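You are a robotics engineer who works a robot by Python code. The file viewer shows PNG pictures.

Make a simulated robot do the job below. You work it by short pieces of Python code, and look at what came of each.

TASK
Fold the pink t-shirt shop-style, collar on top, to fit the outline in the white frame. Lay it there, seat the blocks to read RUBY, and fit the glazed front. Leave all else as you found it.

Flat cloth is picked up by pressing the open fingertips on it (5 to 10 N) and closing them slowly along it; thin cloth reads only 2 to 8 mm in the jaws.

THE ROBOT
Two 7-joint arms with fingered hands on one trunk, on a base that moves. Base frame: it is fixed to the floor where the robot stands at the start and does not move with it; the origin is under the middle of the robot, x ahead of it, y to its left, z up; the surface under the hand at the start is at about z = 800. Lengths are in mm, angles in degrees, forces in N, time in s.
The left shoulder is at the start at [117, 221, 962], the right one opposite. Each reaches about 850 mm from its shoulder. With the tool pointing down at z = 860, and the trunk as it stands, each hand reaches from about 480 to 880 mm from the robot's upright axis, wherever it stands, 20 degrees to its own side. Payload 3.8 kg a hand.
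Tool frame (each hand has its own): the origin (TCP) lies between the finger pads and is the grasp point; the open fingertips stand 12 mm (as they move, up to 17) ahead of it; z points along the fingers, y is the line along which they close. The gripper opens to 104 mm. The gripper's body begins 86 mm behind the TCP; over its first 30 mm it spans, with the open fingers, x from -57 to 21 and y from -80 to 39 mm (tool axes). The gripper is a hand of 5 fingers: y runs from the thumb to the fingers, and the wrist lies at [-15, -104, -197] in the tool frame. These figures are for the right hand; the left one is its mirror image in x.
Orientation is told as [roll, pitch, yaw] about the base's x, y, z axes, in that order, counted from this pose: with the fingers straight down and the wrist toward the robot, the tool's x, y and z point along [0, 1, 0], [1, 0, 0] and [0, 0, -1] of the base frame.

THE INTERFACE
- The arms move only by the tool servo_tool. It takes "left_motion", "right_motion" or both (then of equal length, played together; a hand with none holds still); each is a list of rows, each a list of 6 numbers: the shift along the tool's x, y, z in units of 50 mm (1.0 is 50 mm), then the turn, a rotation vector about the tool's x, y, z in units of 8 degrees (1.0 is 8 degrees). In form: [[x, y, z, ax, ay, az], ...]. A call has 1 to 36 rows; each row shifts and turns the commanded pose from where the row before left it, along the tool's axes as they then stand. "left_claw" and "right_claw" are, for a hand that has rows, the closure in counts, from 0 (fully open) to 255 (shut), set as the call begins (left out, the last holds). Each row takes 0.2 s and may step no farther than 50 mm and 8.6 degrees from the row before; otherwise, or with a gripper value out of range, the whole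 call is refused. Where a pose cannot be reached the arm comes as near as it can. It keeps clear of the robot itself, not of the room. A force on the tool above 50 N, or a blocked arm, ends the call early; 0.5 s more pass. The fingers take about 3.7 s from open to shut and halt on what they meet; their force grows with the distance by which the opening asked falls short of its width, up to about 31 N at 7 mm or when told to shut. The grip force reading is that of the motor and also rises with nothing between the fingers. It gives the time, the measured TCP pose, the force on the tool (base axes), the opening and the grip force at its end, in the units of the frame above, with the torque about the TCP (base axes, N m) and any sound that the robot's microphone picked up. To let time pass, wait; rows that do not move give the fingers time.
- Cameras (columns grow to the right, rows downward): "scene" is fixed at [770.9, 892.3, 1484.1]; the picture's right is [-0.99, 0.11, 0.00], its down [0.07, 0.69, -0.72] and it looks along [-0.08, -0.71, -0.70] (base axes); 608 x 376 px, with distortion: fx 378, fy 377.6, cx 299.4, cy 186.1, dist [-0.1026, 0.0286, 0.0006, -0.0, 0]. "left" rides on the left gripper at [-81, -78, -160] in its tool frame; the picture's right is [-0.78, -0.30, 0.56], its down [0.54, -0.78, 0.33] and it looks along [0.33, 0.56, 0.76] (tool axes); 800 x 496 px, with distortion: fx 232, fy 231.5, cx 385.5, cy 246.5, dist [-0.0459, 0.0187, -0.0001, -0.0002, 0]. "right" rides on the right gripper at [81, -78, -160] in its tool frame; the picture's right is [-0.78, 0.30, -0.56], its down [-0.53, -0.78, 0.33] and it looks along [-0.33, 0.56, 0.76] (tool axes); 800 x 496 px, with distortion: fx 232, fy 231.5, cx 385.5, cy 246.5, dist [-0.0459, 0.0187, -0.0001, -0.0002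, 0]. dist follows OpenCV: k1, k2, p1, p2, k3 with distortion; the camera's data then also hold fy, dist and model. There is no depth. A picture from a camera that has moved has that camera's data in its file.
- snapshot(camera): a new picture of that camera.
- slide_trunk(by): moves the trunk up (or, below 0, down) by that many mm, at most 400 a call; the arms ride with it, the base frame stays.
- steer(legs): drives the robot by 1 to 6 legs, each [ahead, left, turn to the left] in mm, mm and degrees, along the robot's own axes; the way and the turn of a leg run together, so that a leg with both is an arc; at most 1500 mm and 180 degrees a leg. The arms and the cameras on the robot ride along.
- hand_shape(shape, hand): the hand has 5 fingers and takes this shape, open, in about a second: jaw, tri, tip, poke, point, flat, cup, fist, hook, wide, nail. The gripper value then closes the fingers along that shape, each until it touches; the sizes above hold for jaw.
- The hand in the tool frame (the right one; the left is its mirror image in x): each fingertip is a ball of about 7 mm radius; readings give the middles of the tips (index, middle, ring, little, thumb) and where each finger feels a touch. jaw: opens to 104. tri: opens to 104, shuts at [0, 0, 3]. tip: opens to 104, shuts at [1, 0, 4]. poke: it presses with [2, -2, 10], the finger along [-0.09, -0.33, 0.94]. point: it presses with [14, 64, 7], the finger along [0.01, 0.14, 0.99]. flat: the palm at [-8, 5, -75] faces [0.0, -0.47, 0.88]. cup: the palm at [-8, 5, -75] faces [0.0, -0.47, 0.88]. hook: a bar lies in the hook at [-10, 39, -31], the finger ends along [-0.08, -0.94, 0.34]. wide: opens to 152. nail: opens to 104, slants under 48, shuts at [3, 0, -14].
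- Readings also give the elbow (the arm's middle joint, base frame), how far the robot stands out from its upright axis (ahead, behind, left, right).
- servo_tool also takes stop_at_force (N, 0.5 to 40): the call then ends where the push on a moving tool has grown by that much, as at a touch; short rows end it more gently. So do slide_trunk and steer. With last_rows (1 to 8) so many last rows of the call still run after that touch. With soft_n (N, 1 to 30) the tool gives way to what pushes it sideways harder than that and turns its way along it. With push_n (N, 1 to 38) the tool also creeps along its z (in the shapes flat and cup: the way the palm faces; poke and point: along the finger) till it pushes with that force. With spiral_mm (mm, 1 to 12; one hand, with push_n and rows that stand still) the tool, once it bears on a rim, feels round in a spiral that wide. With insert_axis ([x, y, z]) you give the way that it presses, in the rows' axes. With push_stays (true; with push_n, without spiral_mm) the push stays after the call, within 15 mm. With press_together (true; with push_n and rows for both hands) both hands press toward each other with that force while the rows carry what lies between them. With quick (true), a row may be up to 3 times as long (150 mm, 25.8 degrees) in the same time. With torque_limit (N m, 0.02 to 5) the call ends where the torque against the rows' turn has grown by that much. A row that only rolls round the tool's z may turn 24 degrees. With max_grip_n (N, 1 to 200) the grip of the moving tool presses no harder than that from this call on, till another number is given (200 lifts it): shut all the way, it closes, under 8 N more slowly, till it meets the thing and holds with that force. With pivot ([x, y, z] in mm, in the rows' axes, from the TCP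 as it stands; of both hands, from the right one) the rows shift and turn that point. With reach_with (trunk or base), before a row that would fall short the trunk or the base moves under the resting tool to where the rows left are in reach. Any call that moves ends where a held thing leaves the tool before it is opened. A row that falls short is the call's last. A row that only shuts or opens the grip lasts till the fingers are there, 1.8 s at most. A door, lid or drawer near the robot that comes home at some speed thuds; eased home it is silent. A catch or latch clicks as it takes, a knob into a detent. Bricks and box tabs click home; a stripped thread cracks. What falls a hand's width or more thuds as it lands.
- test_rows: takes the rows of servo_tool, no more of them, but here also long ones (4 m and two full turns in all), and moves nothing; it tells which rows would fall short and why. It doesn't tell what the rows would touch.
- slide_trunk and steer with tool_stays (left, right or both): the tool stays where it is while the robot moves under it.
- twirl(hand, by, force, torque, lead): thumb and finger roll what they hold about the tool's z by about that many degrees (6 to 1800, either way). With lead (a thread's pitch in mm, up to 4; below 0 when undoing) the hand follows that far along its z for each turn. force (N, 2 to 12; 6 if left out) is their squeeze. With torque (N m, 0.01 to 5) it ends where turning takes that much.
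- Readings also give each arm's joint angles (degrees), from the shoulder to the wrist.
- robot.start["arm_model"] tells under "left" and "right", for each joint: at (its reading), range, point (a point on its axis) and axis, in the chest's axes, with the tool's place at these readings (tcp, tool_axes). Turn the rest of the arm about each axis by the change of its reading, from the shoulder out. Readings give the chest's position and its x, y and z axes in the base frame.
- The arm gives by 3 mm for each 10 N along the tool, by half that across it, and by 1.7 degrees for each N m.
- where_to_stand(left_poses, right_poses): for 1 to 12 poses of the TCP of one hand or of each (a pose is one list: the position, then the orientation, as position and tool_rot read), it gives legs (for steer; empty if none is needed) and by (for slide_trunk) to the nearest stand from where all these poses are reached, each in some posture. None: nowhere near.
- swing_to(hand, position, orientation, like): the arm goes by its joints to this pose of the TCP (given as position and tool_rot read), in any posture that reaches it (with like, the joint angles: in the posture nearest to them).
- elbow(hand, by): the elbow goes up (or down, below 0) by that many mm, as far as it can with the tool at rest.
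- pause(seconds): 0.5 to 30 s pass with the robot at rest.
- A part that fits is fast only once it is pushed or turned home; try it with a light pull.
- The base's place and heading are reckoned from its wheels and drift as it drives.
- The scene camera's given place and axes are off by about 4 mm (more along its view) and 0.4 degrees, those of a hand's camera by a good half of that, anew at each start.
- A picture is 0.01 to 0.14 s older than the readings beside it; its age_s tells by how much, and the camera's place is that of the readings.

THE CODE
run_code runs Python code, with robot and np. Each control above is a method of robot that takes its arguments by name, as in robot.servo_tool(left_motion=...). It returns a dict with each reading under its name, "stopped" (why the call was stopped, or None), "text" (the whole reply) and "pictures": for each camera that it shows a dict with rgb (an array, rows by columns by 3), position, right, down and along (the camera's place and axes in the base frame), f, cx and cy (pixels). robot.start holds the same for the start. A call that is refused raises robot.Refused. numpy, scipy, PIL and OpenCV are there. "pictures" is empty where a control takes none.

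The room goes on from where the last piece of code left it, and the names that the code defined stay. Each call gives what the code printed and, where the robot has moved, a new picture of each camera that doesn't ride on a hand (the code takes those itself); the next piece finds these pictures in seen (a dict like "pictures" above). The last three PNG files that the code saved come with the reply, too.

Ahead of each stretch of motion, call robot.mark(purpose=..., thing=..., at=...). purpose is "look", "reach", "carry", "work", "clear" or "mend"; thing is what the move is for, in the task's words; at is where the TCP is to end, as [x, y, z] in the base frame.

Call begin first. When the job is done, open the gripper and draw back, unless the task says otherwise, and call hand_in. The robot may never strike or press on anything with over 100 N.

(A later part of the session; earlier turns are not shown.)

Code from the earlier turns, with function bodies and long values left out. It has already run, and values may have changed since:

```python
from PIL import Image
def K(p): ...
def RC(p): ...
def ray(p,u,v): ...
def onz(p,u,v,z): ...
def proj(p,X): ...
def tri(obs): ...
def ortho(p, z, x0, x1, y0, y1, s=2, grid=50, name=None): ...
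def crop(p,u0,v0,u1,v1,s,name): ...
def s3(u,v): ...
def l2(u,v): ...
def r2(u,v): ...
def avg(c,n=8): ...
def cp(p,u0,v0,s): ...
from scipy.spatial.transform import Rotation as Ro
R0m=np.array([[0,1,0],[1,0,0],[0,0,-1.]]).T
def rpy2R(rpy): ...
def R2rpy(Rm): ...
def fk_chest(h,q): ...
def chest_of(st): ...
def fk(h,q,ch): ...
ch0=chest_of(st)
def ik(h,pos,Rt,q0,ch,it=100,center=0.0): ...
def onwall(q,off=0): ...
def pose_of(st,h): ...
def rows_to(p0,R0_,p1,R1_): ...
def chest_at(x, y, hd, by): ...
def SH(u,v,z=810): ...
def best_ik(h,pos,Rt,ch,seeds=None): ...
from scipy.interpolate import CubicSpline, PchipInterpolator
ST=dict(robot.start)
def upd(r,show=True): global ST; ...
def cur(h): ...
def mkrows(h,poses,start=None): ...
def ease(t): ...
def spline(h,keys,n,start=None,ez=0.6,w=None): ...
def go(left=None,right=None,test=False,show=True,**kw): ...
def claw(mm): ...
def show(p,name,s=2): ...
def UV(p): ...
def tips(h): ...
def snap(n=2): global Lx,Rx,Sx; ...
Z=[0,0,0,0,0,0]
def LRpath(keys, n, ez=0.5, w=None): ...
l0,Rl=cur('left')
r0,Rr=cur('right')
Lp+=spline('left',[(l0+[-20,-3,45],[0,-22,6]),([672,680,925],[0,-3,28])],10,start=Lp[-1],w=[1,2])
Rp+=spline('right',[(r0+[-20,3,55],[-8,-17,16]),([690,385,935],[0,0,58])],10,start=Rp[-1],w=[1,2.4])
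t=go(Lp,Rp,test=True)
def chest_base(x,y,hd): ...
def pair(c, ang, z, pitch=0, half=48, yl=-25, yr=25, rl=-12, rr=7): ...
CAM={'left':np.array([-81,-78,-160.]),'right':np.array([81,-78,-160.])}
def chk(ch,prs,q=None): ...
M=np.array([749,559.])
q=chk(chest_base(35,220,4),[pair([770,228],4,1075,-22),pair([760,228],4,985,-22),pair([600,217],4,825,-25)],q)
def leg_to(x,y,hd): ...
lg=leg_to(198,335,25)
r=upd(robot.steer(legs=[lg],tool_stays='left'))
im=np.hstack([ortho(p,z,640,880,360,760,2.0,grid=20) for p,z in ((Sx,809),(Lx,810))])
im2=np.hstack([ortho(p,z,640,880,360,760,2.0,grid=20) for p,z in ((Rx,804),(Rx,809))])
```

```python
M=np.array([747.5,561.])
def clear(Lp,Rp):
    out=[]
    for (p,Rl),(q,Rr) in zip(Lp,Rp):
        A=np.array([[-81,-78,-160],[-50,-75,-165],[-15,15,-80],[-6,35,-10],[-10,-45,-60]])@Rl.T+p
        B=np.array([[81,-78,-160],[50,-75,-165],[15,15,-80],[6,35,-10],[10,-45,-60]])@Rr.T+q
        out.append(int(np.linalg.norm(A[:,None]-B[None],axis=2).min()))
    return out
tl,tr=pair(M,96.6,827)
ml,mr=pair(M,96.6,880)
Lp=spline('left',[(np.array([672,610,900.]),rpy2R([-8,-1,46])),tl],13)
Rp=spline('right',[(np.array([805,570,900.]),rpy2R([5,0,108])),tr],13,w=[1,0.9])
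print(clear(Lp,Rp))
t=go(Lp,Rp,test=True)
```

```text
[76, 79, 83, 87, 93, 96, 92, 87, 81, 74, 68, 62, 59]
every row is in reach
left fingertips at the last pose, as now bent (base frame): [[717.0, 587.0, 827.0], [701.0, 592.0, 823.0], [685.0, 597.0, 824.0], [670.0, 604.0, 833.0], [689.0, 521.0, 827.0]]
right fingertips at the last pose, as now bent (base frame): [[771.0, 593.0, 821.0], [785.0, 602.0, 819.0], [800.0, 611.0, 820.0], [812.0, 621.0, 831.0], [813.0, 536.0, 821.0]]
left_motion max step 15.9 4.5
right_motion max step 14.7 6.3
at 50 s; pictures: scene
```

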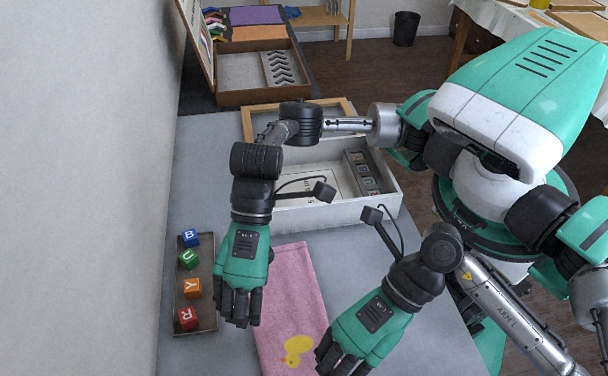

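```python
def pair(c,ang,z,pitch=0,half=47,yl=-25,yr=25,rl=-12,rr=7):
    n=np.array([-np.sin(np.radians(ang)),np.cos(np.radians(ang))])
    Rb=Ro.from_euler('z',ang,degrees=True)*Ro.from_euler('y',pitch,degrees=True)
    RL=(Rb*Ro.from_euler('xyz',[rl,-2.5,yl],degrees=True)).as_matrix()@R0m
    RR=(Rb*Ro.from_euler('xyz',[rr,-1.3,yr],degrees=True)).as_matrix()@R0m
    return (np.r_[np.array(c)+half*n,z+3],RL),(np.r_[np.array(c)-half*n,z-3],RR)
tl,tr=pair(M,96.6,824)
Lp=spline('left',[(np.array([672,610,900.]),rpy2R([-8,-1,46])),(tl[0]+[-3,3,22],tl[1]),tl],14,w=[1,1,0.3])
Rp=spline('right',[(np.array([805,570,900.]),rpy2R([5,0,108])),(tr[0]+[2,0,22],tr[1]),tr],14,w=[1.1,0.9,0.3])
print(clear(Lp,Rp))
t=go(Lp,Rp,test=True)
if 'every row' in t['text']:
    robot.mark(purpose='reach',thing='pink t-shirt',at=tl[0].round().tolist())
    r=go(Lp,Rp)
    if not r['stopped']:
        r=upd(robot.servo_tool(left_motion=[Z]*5,right_motion=[Z]*5,push_n=9))
        print(tips('left').round(0),tips('right').round(0))
    snap(); show(Lx,'a.png');show(Rx,'b.png')
```

```text
[77, 81, 85, 91, 97, 97, 92, 85, 75, 67, 63, 60, 58, 57]
every row is in reach
left fingertips at the last pose, as now bent (base frame): [[718.0, 587.0, 825.0], [702.0, 592.0, 822.0], [686.0, 598.0, 822.0], [671.0, 604.0, 831.0], [690.0, 521.0, 822.0]]
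right fingertips at the last pose, as now bent (base frame): [[770.0, 593.0, 819.0], [784.0, 602.0, 817.0], [799.0, 611.0, 818.0], [811.0, 621.0, 829.0], [812.0, 536.0, 817.0]]
left_motion max step 17.7 5.5
right_motion max step 13.8 6.3
t 53.7 stopped: None
  left [700.7, 555.6, 826.8] [-12.0, -2.8, 71.5] F [-0.3, 0.1, -0.1] gap 55.4 gf 0.0 el [440.0, 742.0, 1063.2] q [134.0, 14.2, -101.0, 106.3, 73.3, -100.7, 138.4]
  right [793.7, 567.3, 821.6] [6.9, -1.5, 121.4] F [-0.1, 0.3, -0.4] gap 55.4 gf 0.1 el [688.1, 241.0, 936.1] q [104.5, 19.6, -63.2, 56.3, 106.8, -91.7, -56.1]
 extra {"left joints allow a turn about the tool's z of": [290.0, -50.0], "right joints allow a turn about the tool's z of": [180.0, -20.0]}
t 55.1 stopped: None
  left [702.4, 555.0, 818.7] [-12.1, -2.9, 71.5] F [-1.4, 0.8, 9.3] gap 55.4 gf 0.0 el [442.9, 741.0, 1058.0] q [132.9, 13.8, -101.6, 105.9, 72.2, -100.2, 138.7]
  right [791.7, 566.3, 812.7] [6.6, -1.7, 121.3] F [1.9, 0.9, 8.1] gap 55.1 gf 0.0 el [688.1, 236.9, 928.9] q [103.1, 20.3, -63.0, 57.5, 106.4, -90.6, -56.4]
 extra {'left_mean force': [-0.72, 0.37, 4.3], 'right_mean force': [0.86, 0.76, 3.92], "left joints allow a turn about the tool's z of": [110.0, -50.0], "right joints allow a turn about the tool's z of": [190.0, -30.0]}
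[[721. 586. 818.]
 [704. 592. 814.]
 [687. 597. 815.]
 [673. 604. 824.]
 [692. 521. 814.]] [[768. 592. 811.]
 [782. 601. 808.]
 [797. 611. 811.]
 [809. 620. 821.]
 [810. 535. 809.]]
at 55 s; pictures: scene, a.png, b.png
```

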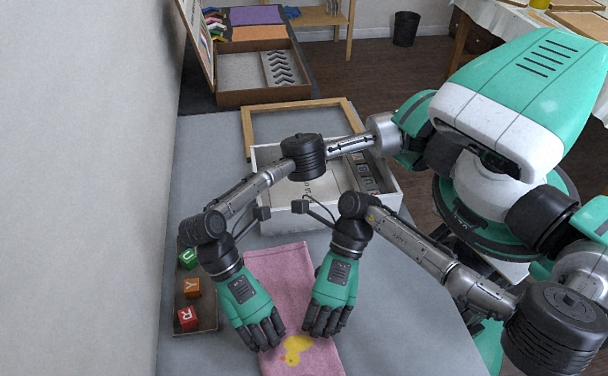

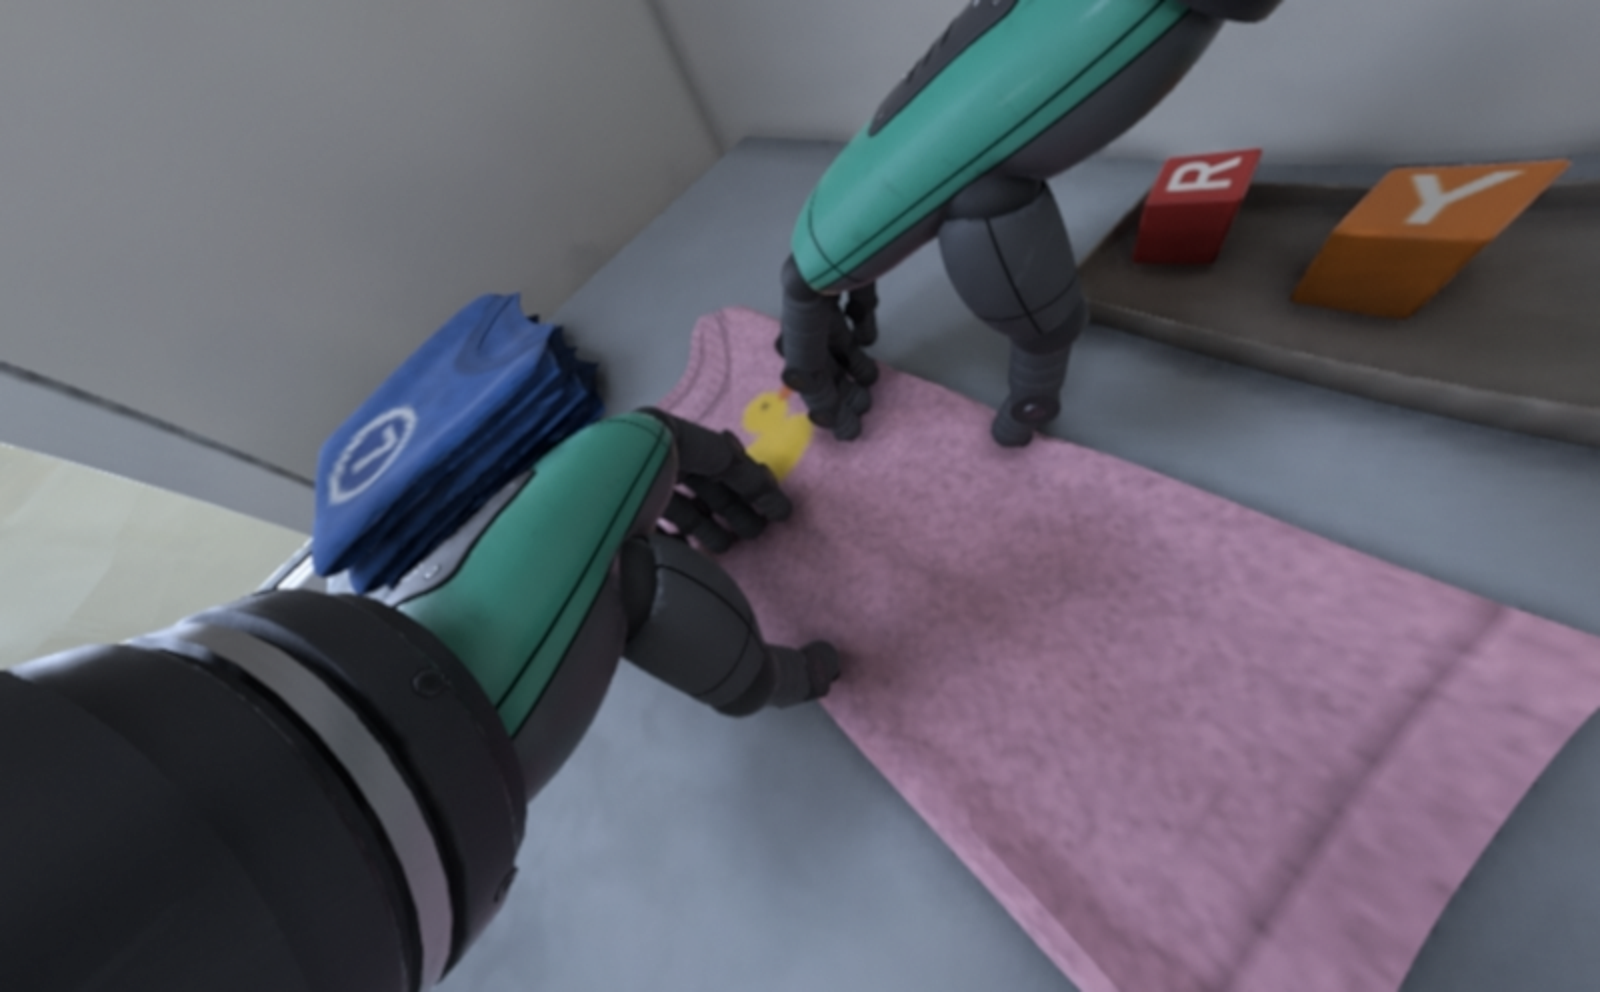

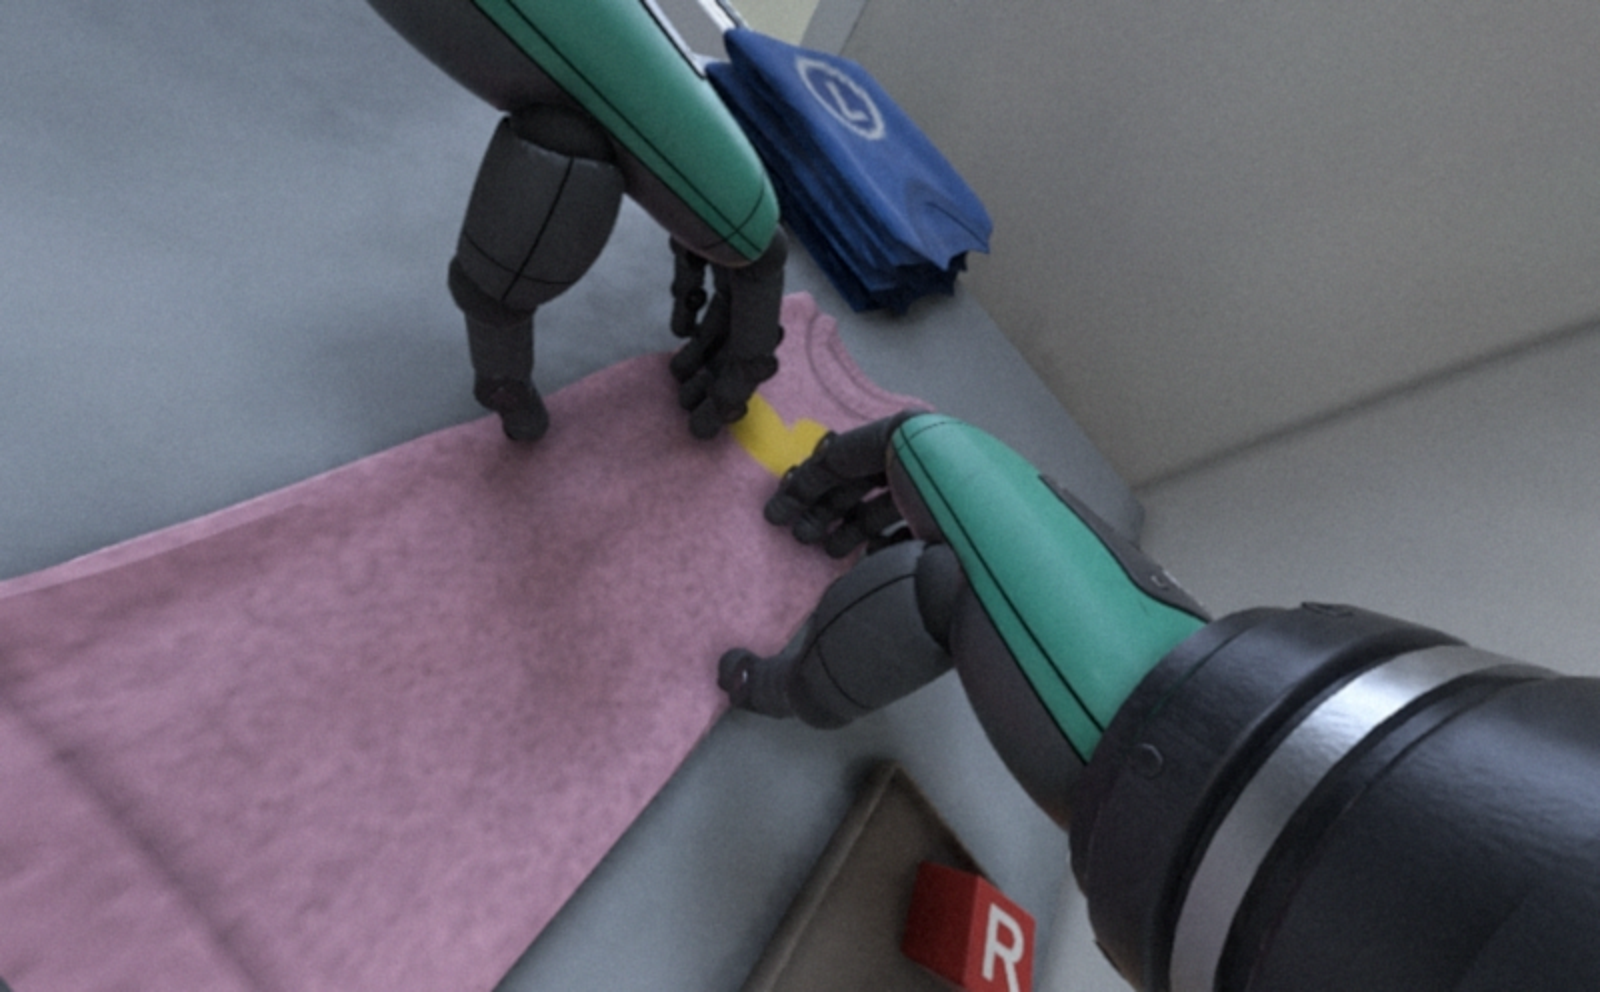

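```python
vv=np.array([np.cos(np.radians(6.6)),np.sin(np.radians(6.6)),0])
l0,Rl=cur('left'); r0,Rr=cur('right')
f=[0,0.1,0.2,0.32,0.44,0.56,0.68,0.8,0.9,1,1,1]
Lp=[(l0-vv*8*x,Rl) for x in f]; Rp=[(r0+vv*8*x,Rr) for x in f]
robot.mark(purpose='work',thing='pink t-shirt',at=Lp[-1][0].round().tolist())
r=go(Lp,Rp,push_n=9,left_claw=255,right_claw=255)
print(tips('left').round(0),tips('right').round(0))
snap(); show(Lx,'a.png');show(Rx,'b.png'); crop(Sx,200,200,400,376,6,'c.png')
```

```text
t 60.4 stopped: None
  left [698.9, 553.7, 818.1] [-12.8, -3.2, 71.4] F [11.2, 0.3, 11.6] gap 0.0 gf 30.8 el [441.8, 743.0, 1056.8] q [132.8, 14.2, -101.5, 107.2, 71.5, -100.4, 139.9]
  right [794.4, 566.8, 812.2] [7.2, -1.7, 122.0] F [-11.1, -2.1, 10.6] gap 0.0 gf 30.6 el [686.2, 243.9, 931.1] q [103.6, 18.8, -62.9, 54.5, 106.4, -91.8, -57.9]
 extra {'left_mean force': [10.88, -0.03, 11.11], 'right_mean force': [-11.07, -2.1, 10.55], "left joints allow a turn about the tool's z of": [100.0, -40.0], "right joints allow a turn about the tool's z of": [190.0, -20.0]}
[[709. 558. 815.]
 [691. 564. 813.]
 [674. 565. 814.]
 [657. 570. 821.]
 [698. 548. 816.]] [[785. 569. 807.]
 [798. 581. 809.]
 [818. 582. 809.]
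 [830. 591. 818.]
 [798. 560. 809.]]
at 62 s; pictures: scene, a.png, b.png, c.png
```

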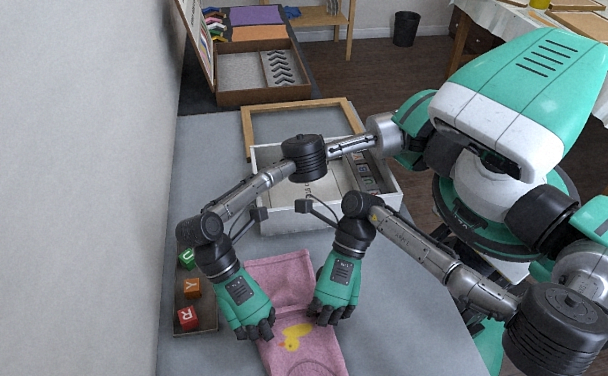

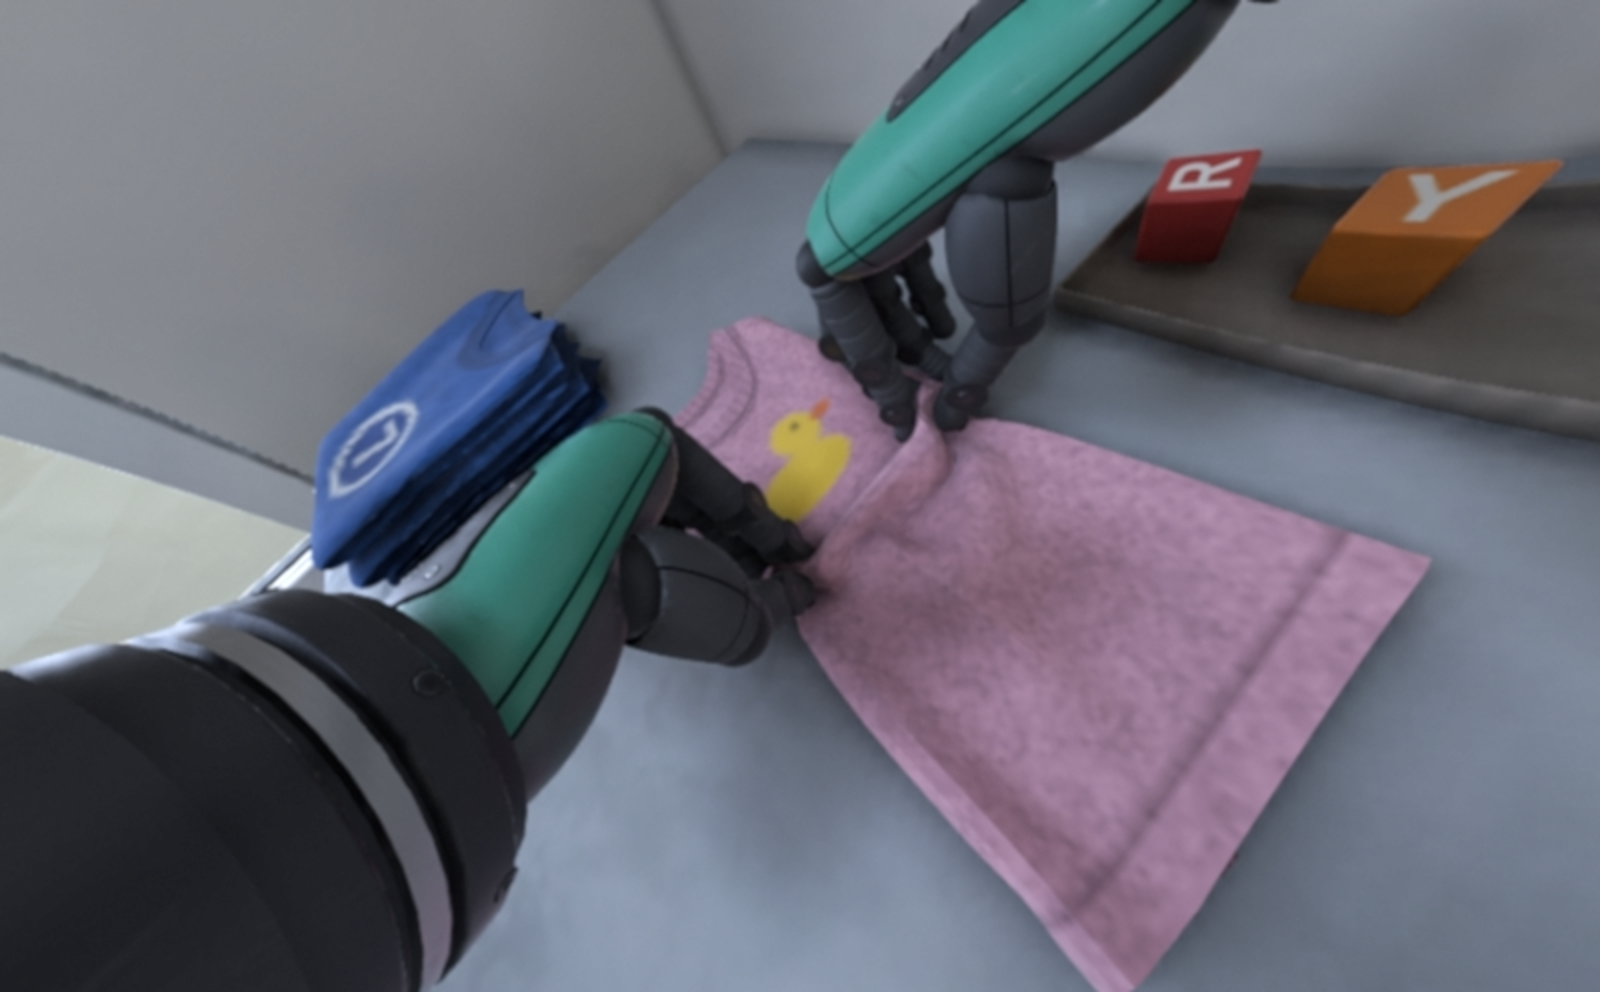

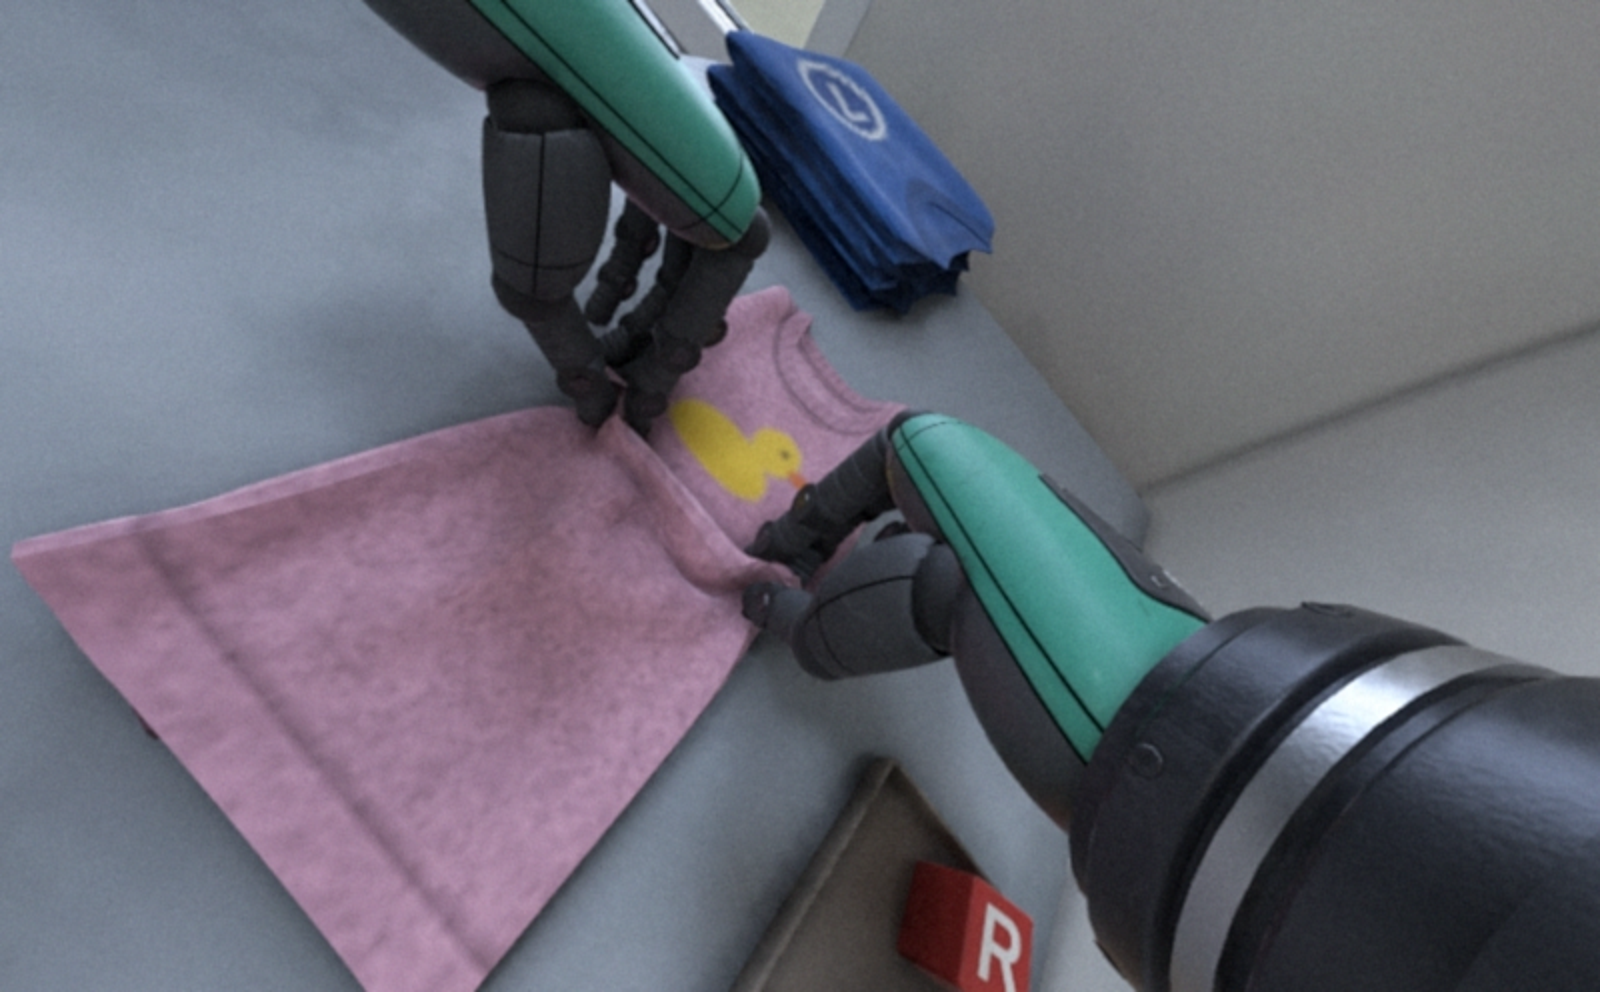

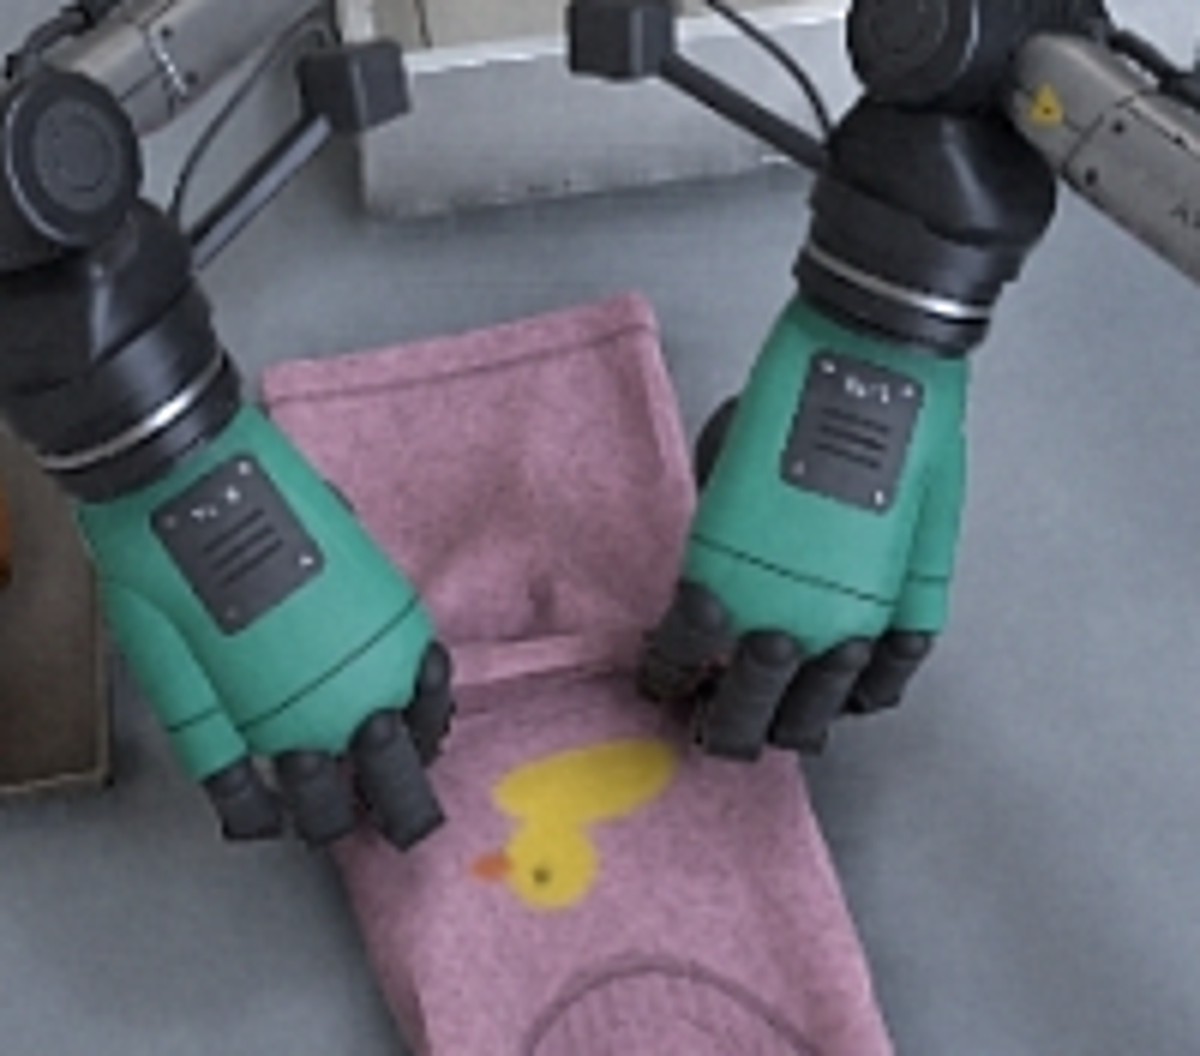

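```python
l0,Rl=cur('left'); r0,Rr=cur('right')
uu=np.array([-vv[1],vv[0],0])
def rot(ax,deg): return Ro.from_rotvec(np.array(ax,float)/np.linalg.norm(ax)*np.radians(deg)).as_matrix()
Rl2=rot(uu,-1.5)@Rl; Rr2=rot(uu,2)@Rr
print(R2rpy(Rl2),R2rpy(Rr2))
Lp=[(l0+vv*6+[0,0,3],Rl),(l0+vv*10+[0,0,9],Rl)]; Rp=[(r0-vv*6+[0,0,3],Rr),(r0-vv*10+[0,0,9],Rr)]
Lp+=spline('left',[(l0+vv*5+[0,0,75],Rl2)],5,start=Lp[-1],ez=0.4); Rp+=spline('right',[(r0-vv*15+[0,0,75],Rr2)],5,start=Rp[-1],ez=0.4)
print(clear(Lp,Rp))
t=go(Lp,Rp,test=True)
if 'every row' in t['text']:
    robot.mark(purpose='work',thing='pink t-shirt',at=Lp[-1][0].round().tolist())
    r=go(Lp,Rp); print(np.linalg.norm((cur('left')[0]-cur('right')[0])[:2]))
    snap(); show(Lx,'a.png');show(Rx,'b.png'); crop(Sx,200,200,400,376,6,'c.png')
```

```text
[-14.16026325  -3.83770986  71.48349408] [  9.00840406  -2.55688227 121.93282886]
[47, 40, 40, 40, 40, 40, 40]
every row is in reach
left fingertips at the last pose, as now bent (base frame): [[712.0, 559.0, 882.0], [694.0, 565.0, 880.0], [678.0, 566.0, 881.0], [662.0, 571.0, 887.0], [702.0, 549.0, 883.0]]
right fingertips at the last pose, as now bent (base frame): [[773.0, 569.0, 876.0], [788.0, 580.0, 876.0], [807.0, 582.0, 875.0], [820.0, 590.0, 886.0], [787.0, 559.0, 878.0]]
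left_motion max step 15.8 0.4
right_motion max step 15.8 0.5
t 67.5 stopped: None
  left [702.5, 555.3, 885.0] [-13.2, -3.1, 71.5] F [-0.1, -0.1, 0.0] gap 0.0 gf 31.3 el [425.1, 737.0, 1097.8] q [141.3, 14.6, -99.0, 104.1, 79.3, -101.2, 134.7]
  right [784.7, 566.1, 881.1] [8.9, -2.3, 121.5] F [-0.2, 0.1, -0.3] gap 0.0 gf 31.1 el [685.9, 251.1, 962.0] q [109.4, 17.4, -60.0, 53.2, 108.5, -97.5, -52.2]
 extra {"left joints allow a turn about the tool's z of": [280.0, -50.0], "right joints allow a turn about the tool's z of": [170.0, -20.0]}
82.9064533073271
at 68 s; pictures: scene, a.png, b.png, c.png
```

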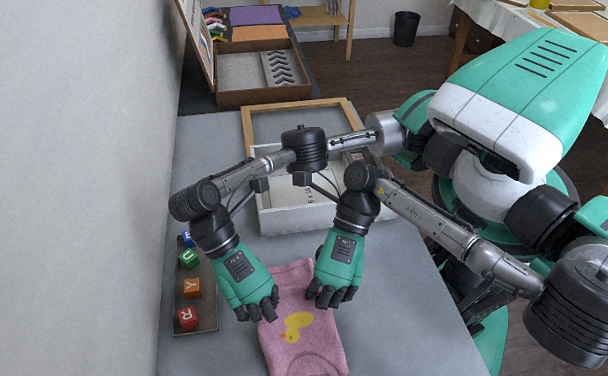

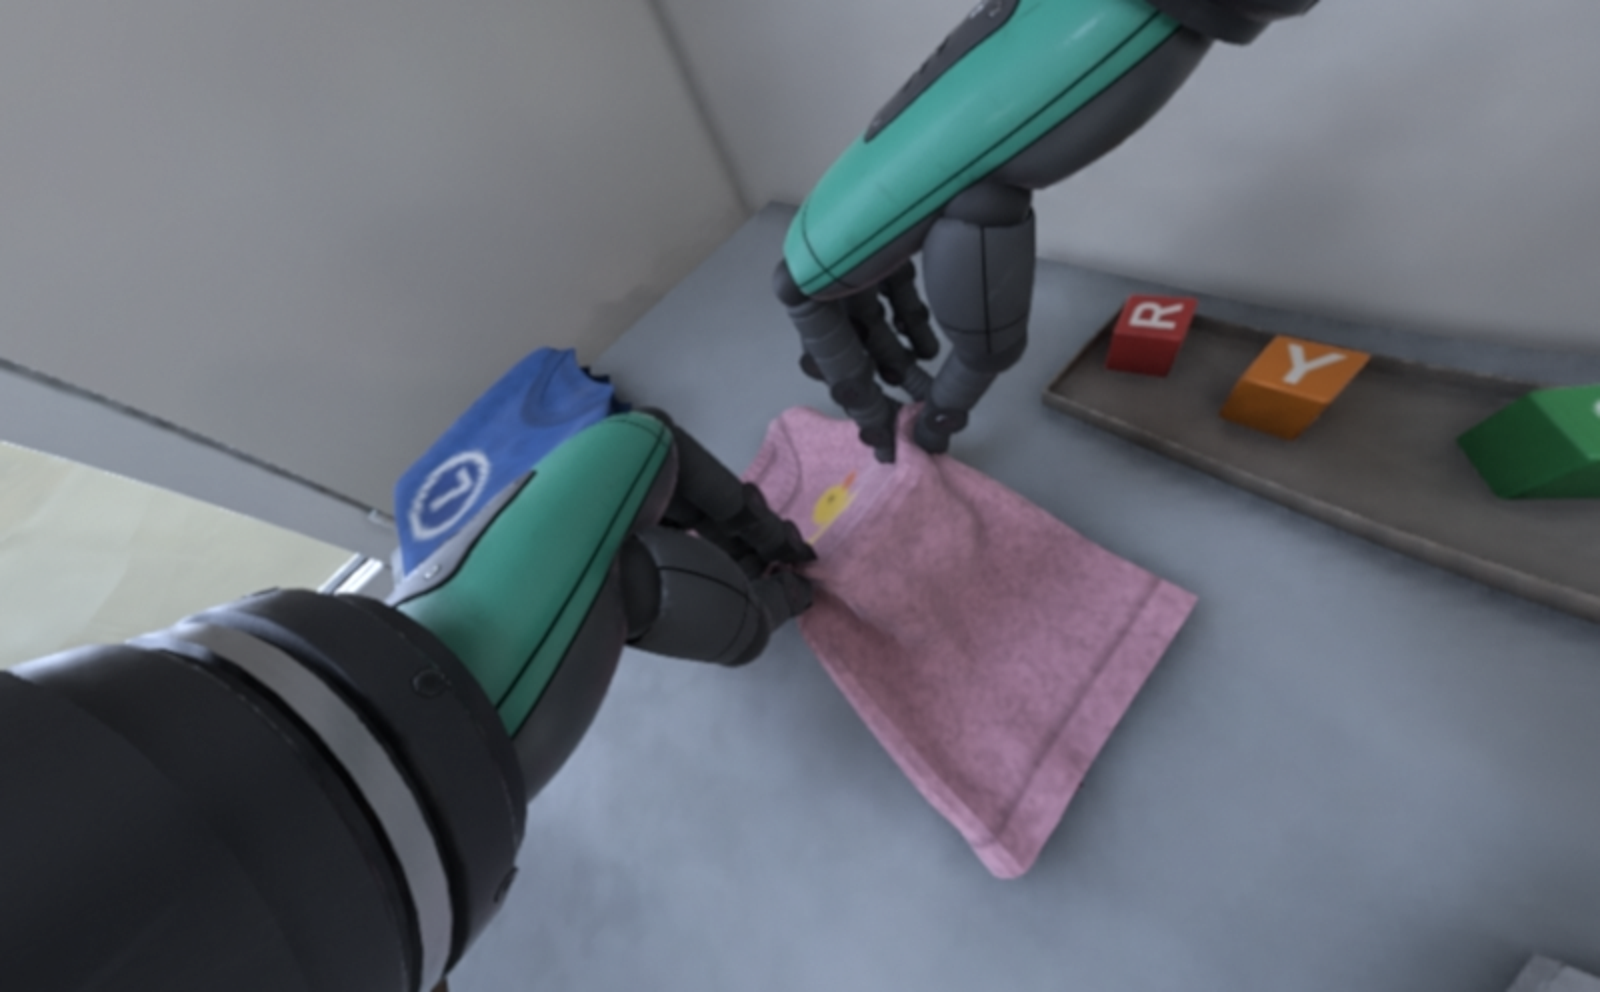

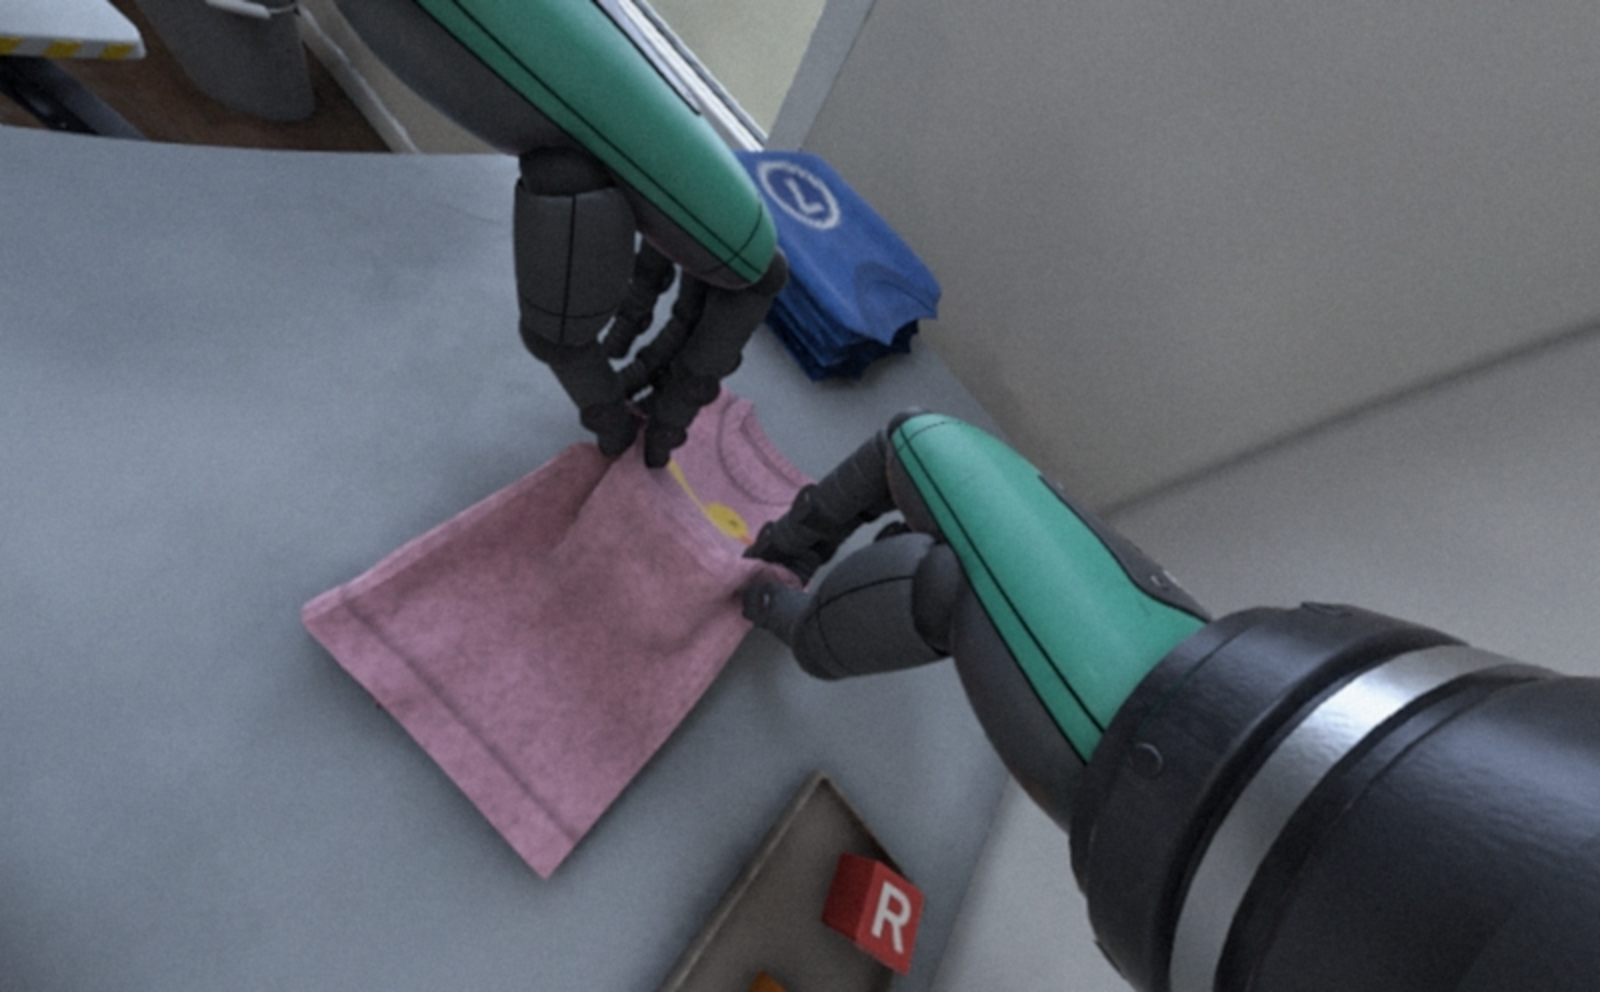

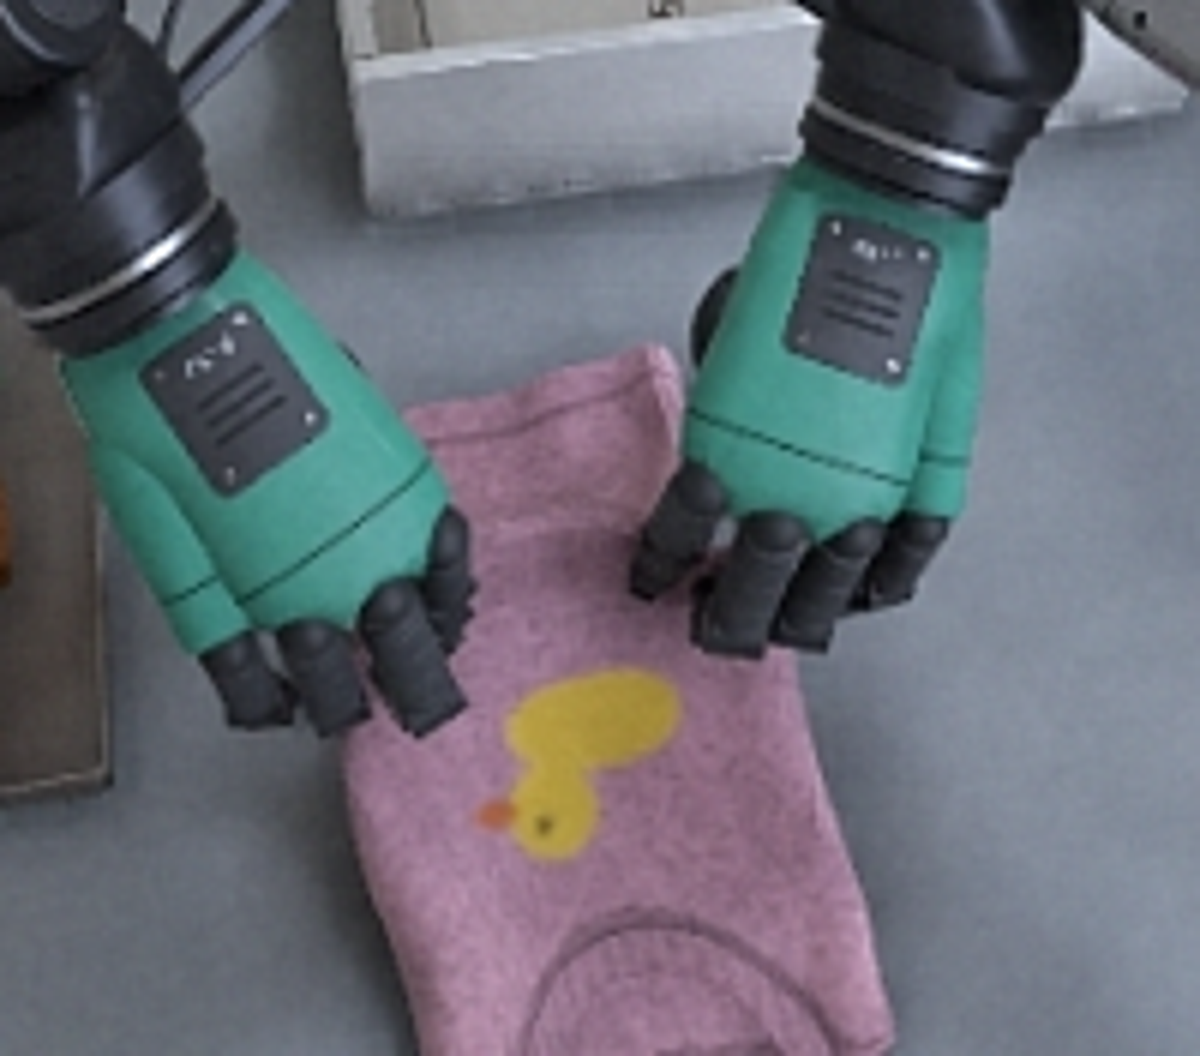

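```python
l0,Rl=cur('left'); r0,Rr=cur('right')
c0=(l0+r0)/2
ang0=np.degrees(np.arctan2(*(l0-r0)[[1,0]]))%360-90; print(ang0)
F0=rot([0,0,1],ang0)
REL={'left':(F0.T@(l0-c0),F0.T@Rl),'right':(F0.T@(r0-c0),F0.T@Rr)}
def rigid(c,ang,pitch,roll=0):
    F=Ro.from_euler('xyz',[roll,pitch,ang],degrees=True).as_matrix()
    return [(np.array(c)+F@REL[h][0],F@REL[h][1]) for h in('left','right')]
def rigid_path(keys,n,w=None,ez=0.6):
    Kk=np.array(keys,float)
    if w is None: w=np.maximum(np.linalg.norm(np.diff(Kk[:,:3],axis=0),axis=1),np.abs(np.diff(Kk[:,3:],axis=0)).max(1)*3)
    s=np.r_[0,np.cumsum(w)]; s=s/s[-1]; f=PchipInterpolator(s,Kk)
    t=np.arange(1,n+1)/n; t=np.clip(ez*ease(t)+(1-ez)*t,0,1)
    prs=[rigid(f(x)[:3],*f(x)[3:]) for x in t]
    return [p[0] for p in prs],[p[1] for p in prs]
keys=[[*c0,ang0,0],[c0[0],c0[1],985,ang0,-4],[750,545,1040,65,-14],[765,520,1068,25.3,-22]]
Lp,Rp=rigid_path(keys,22)
t=go(Lp,Rp,test=True)
chB=chest_of(ST); q=chk(chB,[(Lp[i],Rp[i]) for i in (6,12,17,21)])
```

```text
97.48503895037337
every row is in reach
left fingertips at the last pose, as now bent (base frame): [[753.0, 550.0, 1068.0], [753.0, 569.0, 1069.0], [748.0, 584.0, 1071.0], [746.0, 600.0, 1080.0], [741.0, 558.0, 1066.0]]
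right fingertips at the last pose, as now bent (base frame): [[783.0, 494.0, 1063.0], [798.0, 484.0, 1067.0], [805.0, 466.0, 1065.0], [814.0, 455.0, 1078.0], [779.0, 478.0, 1061.0]]
left_motion max step 14.9 8.6
right_motion max step 14.9 8.6
left [703. 555. 975.] [-12.  -6.  71.] err 0 [ 151.   12.  -97.   96.   86. -105.  125.] el [ 406.  714. 1141.]
right [785. 566. 971.] [  8.  -5. 122.] err 0 [ 121.   14.  -64.   43.  117. -101.  -53.] el [ 677.  266. 1020.]
   cam dist 67.0
left [ 712.  562. 1041.] [ -7. -15.  39.] err 0 [ 144.   22.  -81.  102.   70. -100.   90.] el [ 394.  761. 1112.]
right [ 788.  529. 1037.] [  3. -15.  91.] err 0 [108.  29. -38.  79.  94. -90. -15.] el [694. 184. 964.]
   cam dist 67.0
left [ 733.  561. 1065.] [ -4. -21.  11.] err 0 [126.  26. -62. 104.  61. -89.  59.] el [ 406.  793. 1040.]
right [ 785.  497. 1061.] [  0. -20.  64.] err 0 [107.  41. -39. 102.  79. -83.  15.] el [687. 124. 964.]
   cam dist 67.0
left [ 747.  557. 1070.] [ -3. -23.  -3.] err 0 [119.  26. -54. 101.  63. -82.  43.] el [ 412.  796. 1011.]
right [ 783.  483. 1066.] [ -1. -22.  51.] err 0 [115.  47. -48. 109.  72. -82.  32.] el [678.  96. 989.]
   cam dist 67.0
at 68 s; pictures: scene
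```

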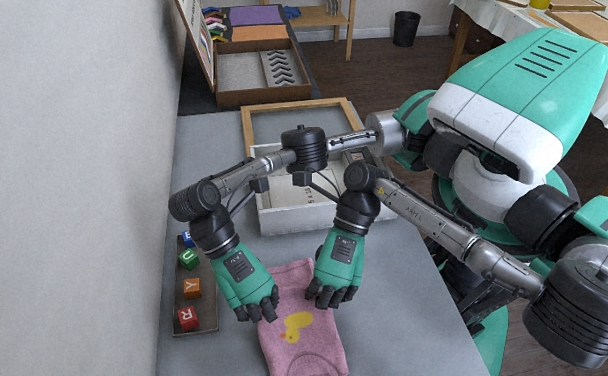

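```python
keys=[[*c0,ang0,0],[c0[0]-3,c0[1],990,ang0-2,-1],[745,548,1075,65,-7],[765,520,1105,25.3,-12]]
Lp,Rp=rigid_path(keys,25,w=[110,140,150])
t=go(Lp,Rp,test=True)
q=chk(chB,[(Lp[i],Rp[i]) for i in (6,10,13,16,19,24)])
```

```text
every row is in reach
left fingertips at the last pose, as now bent (base frame): [[753.0, 550.0, 1105.0], [753.0, 569.0, 1104.0], [748.0, 584.0, 1106.0], [748.0, 601.0, 1114.0], [741.0, 557.0, 1104.0]]
right fingertips at the last pose, as now bent (base frame): [[782.0, 494.0, 1099.0], [797.0, 484.0, 1101.0], [804.0, 466.0, 1100.0], [815.0, 455.0, 1112.0], [777.0, 477.0, 1099.0]]
left_motion max step 15.5 5.9
right_motion max step 15.5 5.9
left [699. 556. 977.] [-13.  -4.  70.] err 0 [ 150.   15.  -95.   97.   86. -104.  125.] el [ 402.  726. 1137.]
right [782. 565. 973.] [  9.  -3. 120.] err 0 [ 122.   14.  -65.   43.  117. -101.  -51.] el [ 676.  266. 1024.]
   cam dist 67.0
left [ 700.  560. 1035.] [-12.  -6.  61.] err 0 [ 151.   17.  -89.   94.   84. -105.  110.] el [ 391.  732. 1144.]
right [ 783.  555. 1031.] [  8.  -5. 111.] err 0 [ 125.   17.  -59.   46.  113. -100.  -40.] el [ 676.  250. 1040.]
   cam dist 67.0
left [ 705.  564. 1070.] [-10.  -9.  44.] err 0 [ 147.   21.  -80.   94.   78. -101.   91.] el [ 387.  755. 1127.]
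right [ 783.  536. 1066.] [ 6. -8. 94.] err 0 [122.  25. -50.  63. 103. -95. -19.] el [ 686.  209. 1025.]
   cam dist 67.0
left [ 714.  566. 1089.] [ -9. -11.  29.] err 0 [141.  24. -72.  94.  75. -96.  74.] el [ 390.  771. 1105.]
right [ 782.  519. 1085.] [  5. -10.  79.] err 0 [122.  32. -49.  76.  97. -90.  -3.] el [ 687.  173. 1022.]
   cam dist 67.0
left [ 728.  564. 1101.] [ -9. -12.  15.] err 0 [136.  24. -65.  91.  75. -91.  59.] el [ 399.  777. 1084.]
right [ 783.  502. 1097.] [  5. -12.  66.] err 0 [124.  38. -52.  85.  92. -87.  12.] el [ 682.  143. 1030.]
   cam dist 67.0
left [ 747.  557. 1107.] [ -8. -14.  -1.] err 0 [130.  22. -58.  86.  77. -85.  40.] el [ 414.  776. 1060.]
right [ 783.  483. 1103.] [  4. -13.  50.] err 0 [129.  43. -57.  94.  85. -87.  29.] el [ 673.  116. 1044.]
   cam dist 67.0
at 68 s; pictures: scene
```

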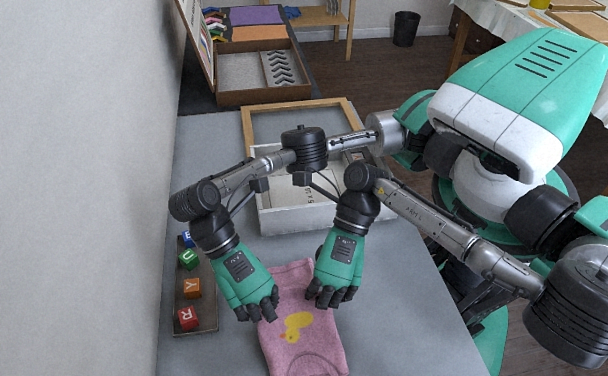

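```python
robot.mark(purpose='carry',thing='pink t-shirt',at=Lp[-1][0].round().tolist())
r=go(Lp,Rp); print(np.linalg.norm((cur('left')[0]-cur('right')[0])[:2]))
snap(); show(Lx,'a.png');show(Rx,'b.png'); crop(Sx,200,130,400,330,6,'c.png')
```

```text
t 73.6 stopped: None
  left [746.2, 557.3, 1106.8] [-8.1, -14.2, -1.2] F [0.0, 0.0, -0.5] gap 0.0 gf 31.6 el [377.1, 782.9, 1105.0] q [142.0, 27.2, -75.7, 86.4, 89.8, -73.5, 42.1]
  right [782.3, 482.2, 1102.7] [3.9, -13.2, 50.0] F [-0.7, 0.1, 0.3] gap 0.0 gf 30.6 el [669.0, 109.0, 1051.0] q [131.2, 43.9, -60.6, 94.0, 86.7, -85.1, 29.6]
 extra {"left joints allow a turn about the tool's z of": [90.0, -90.0], "right joints allow a turn about the tool's z of": [120.0, -90.0]}
83.32598634279698
at 74 s; pictures: scene, a.png, b.png, c.png
```

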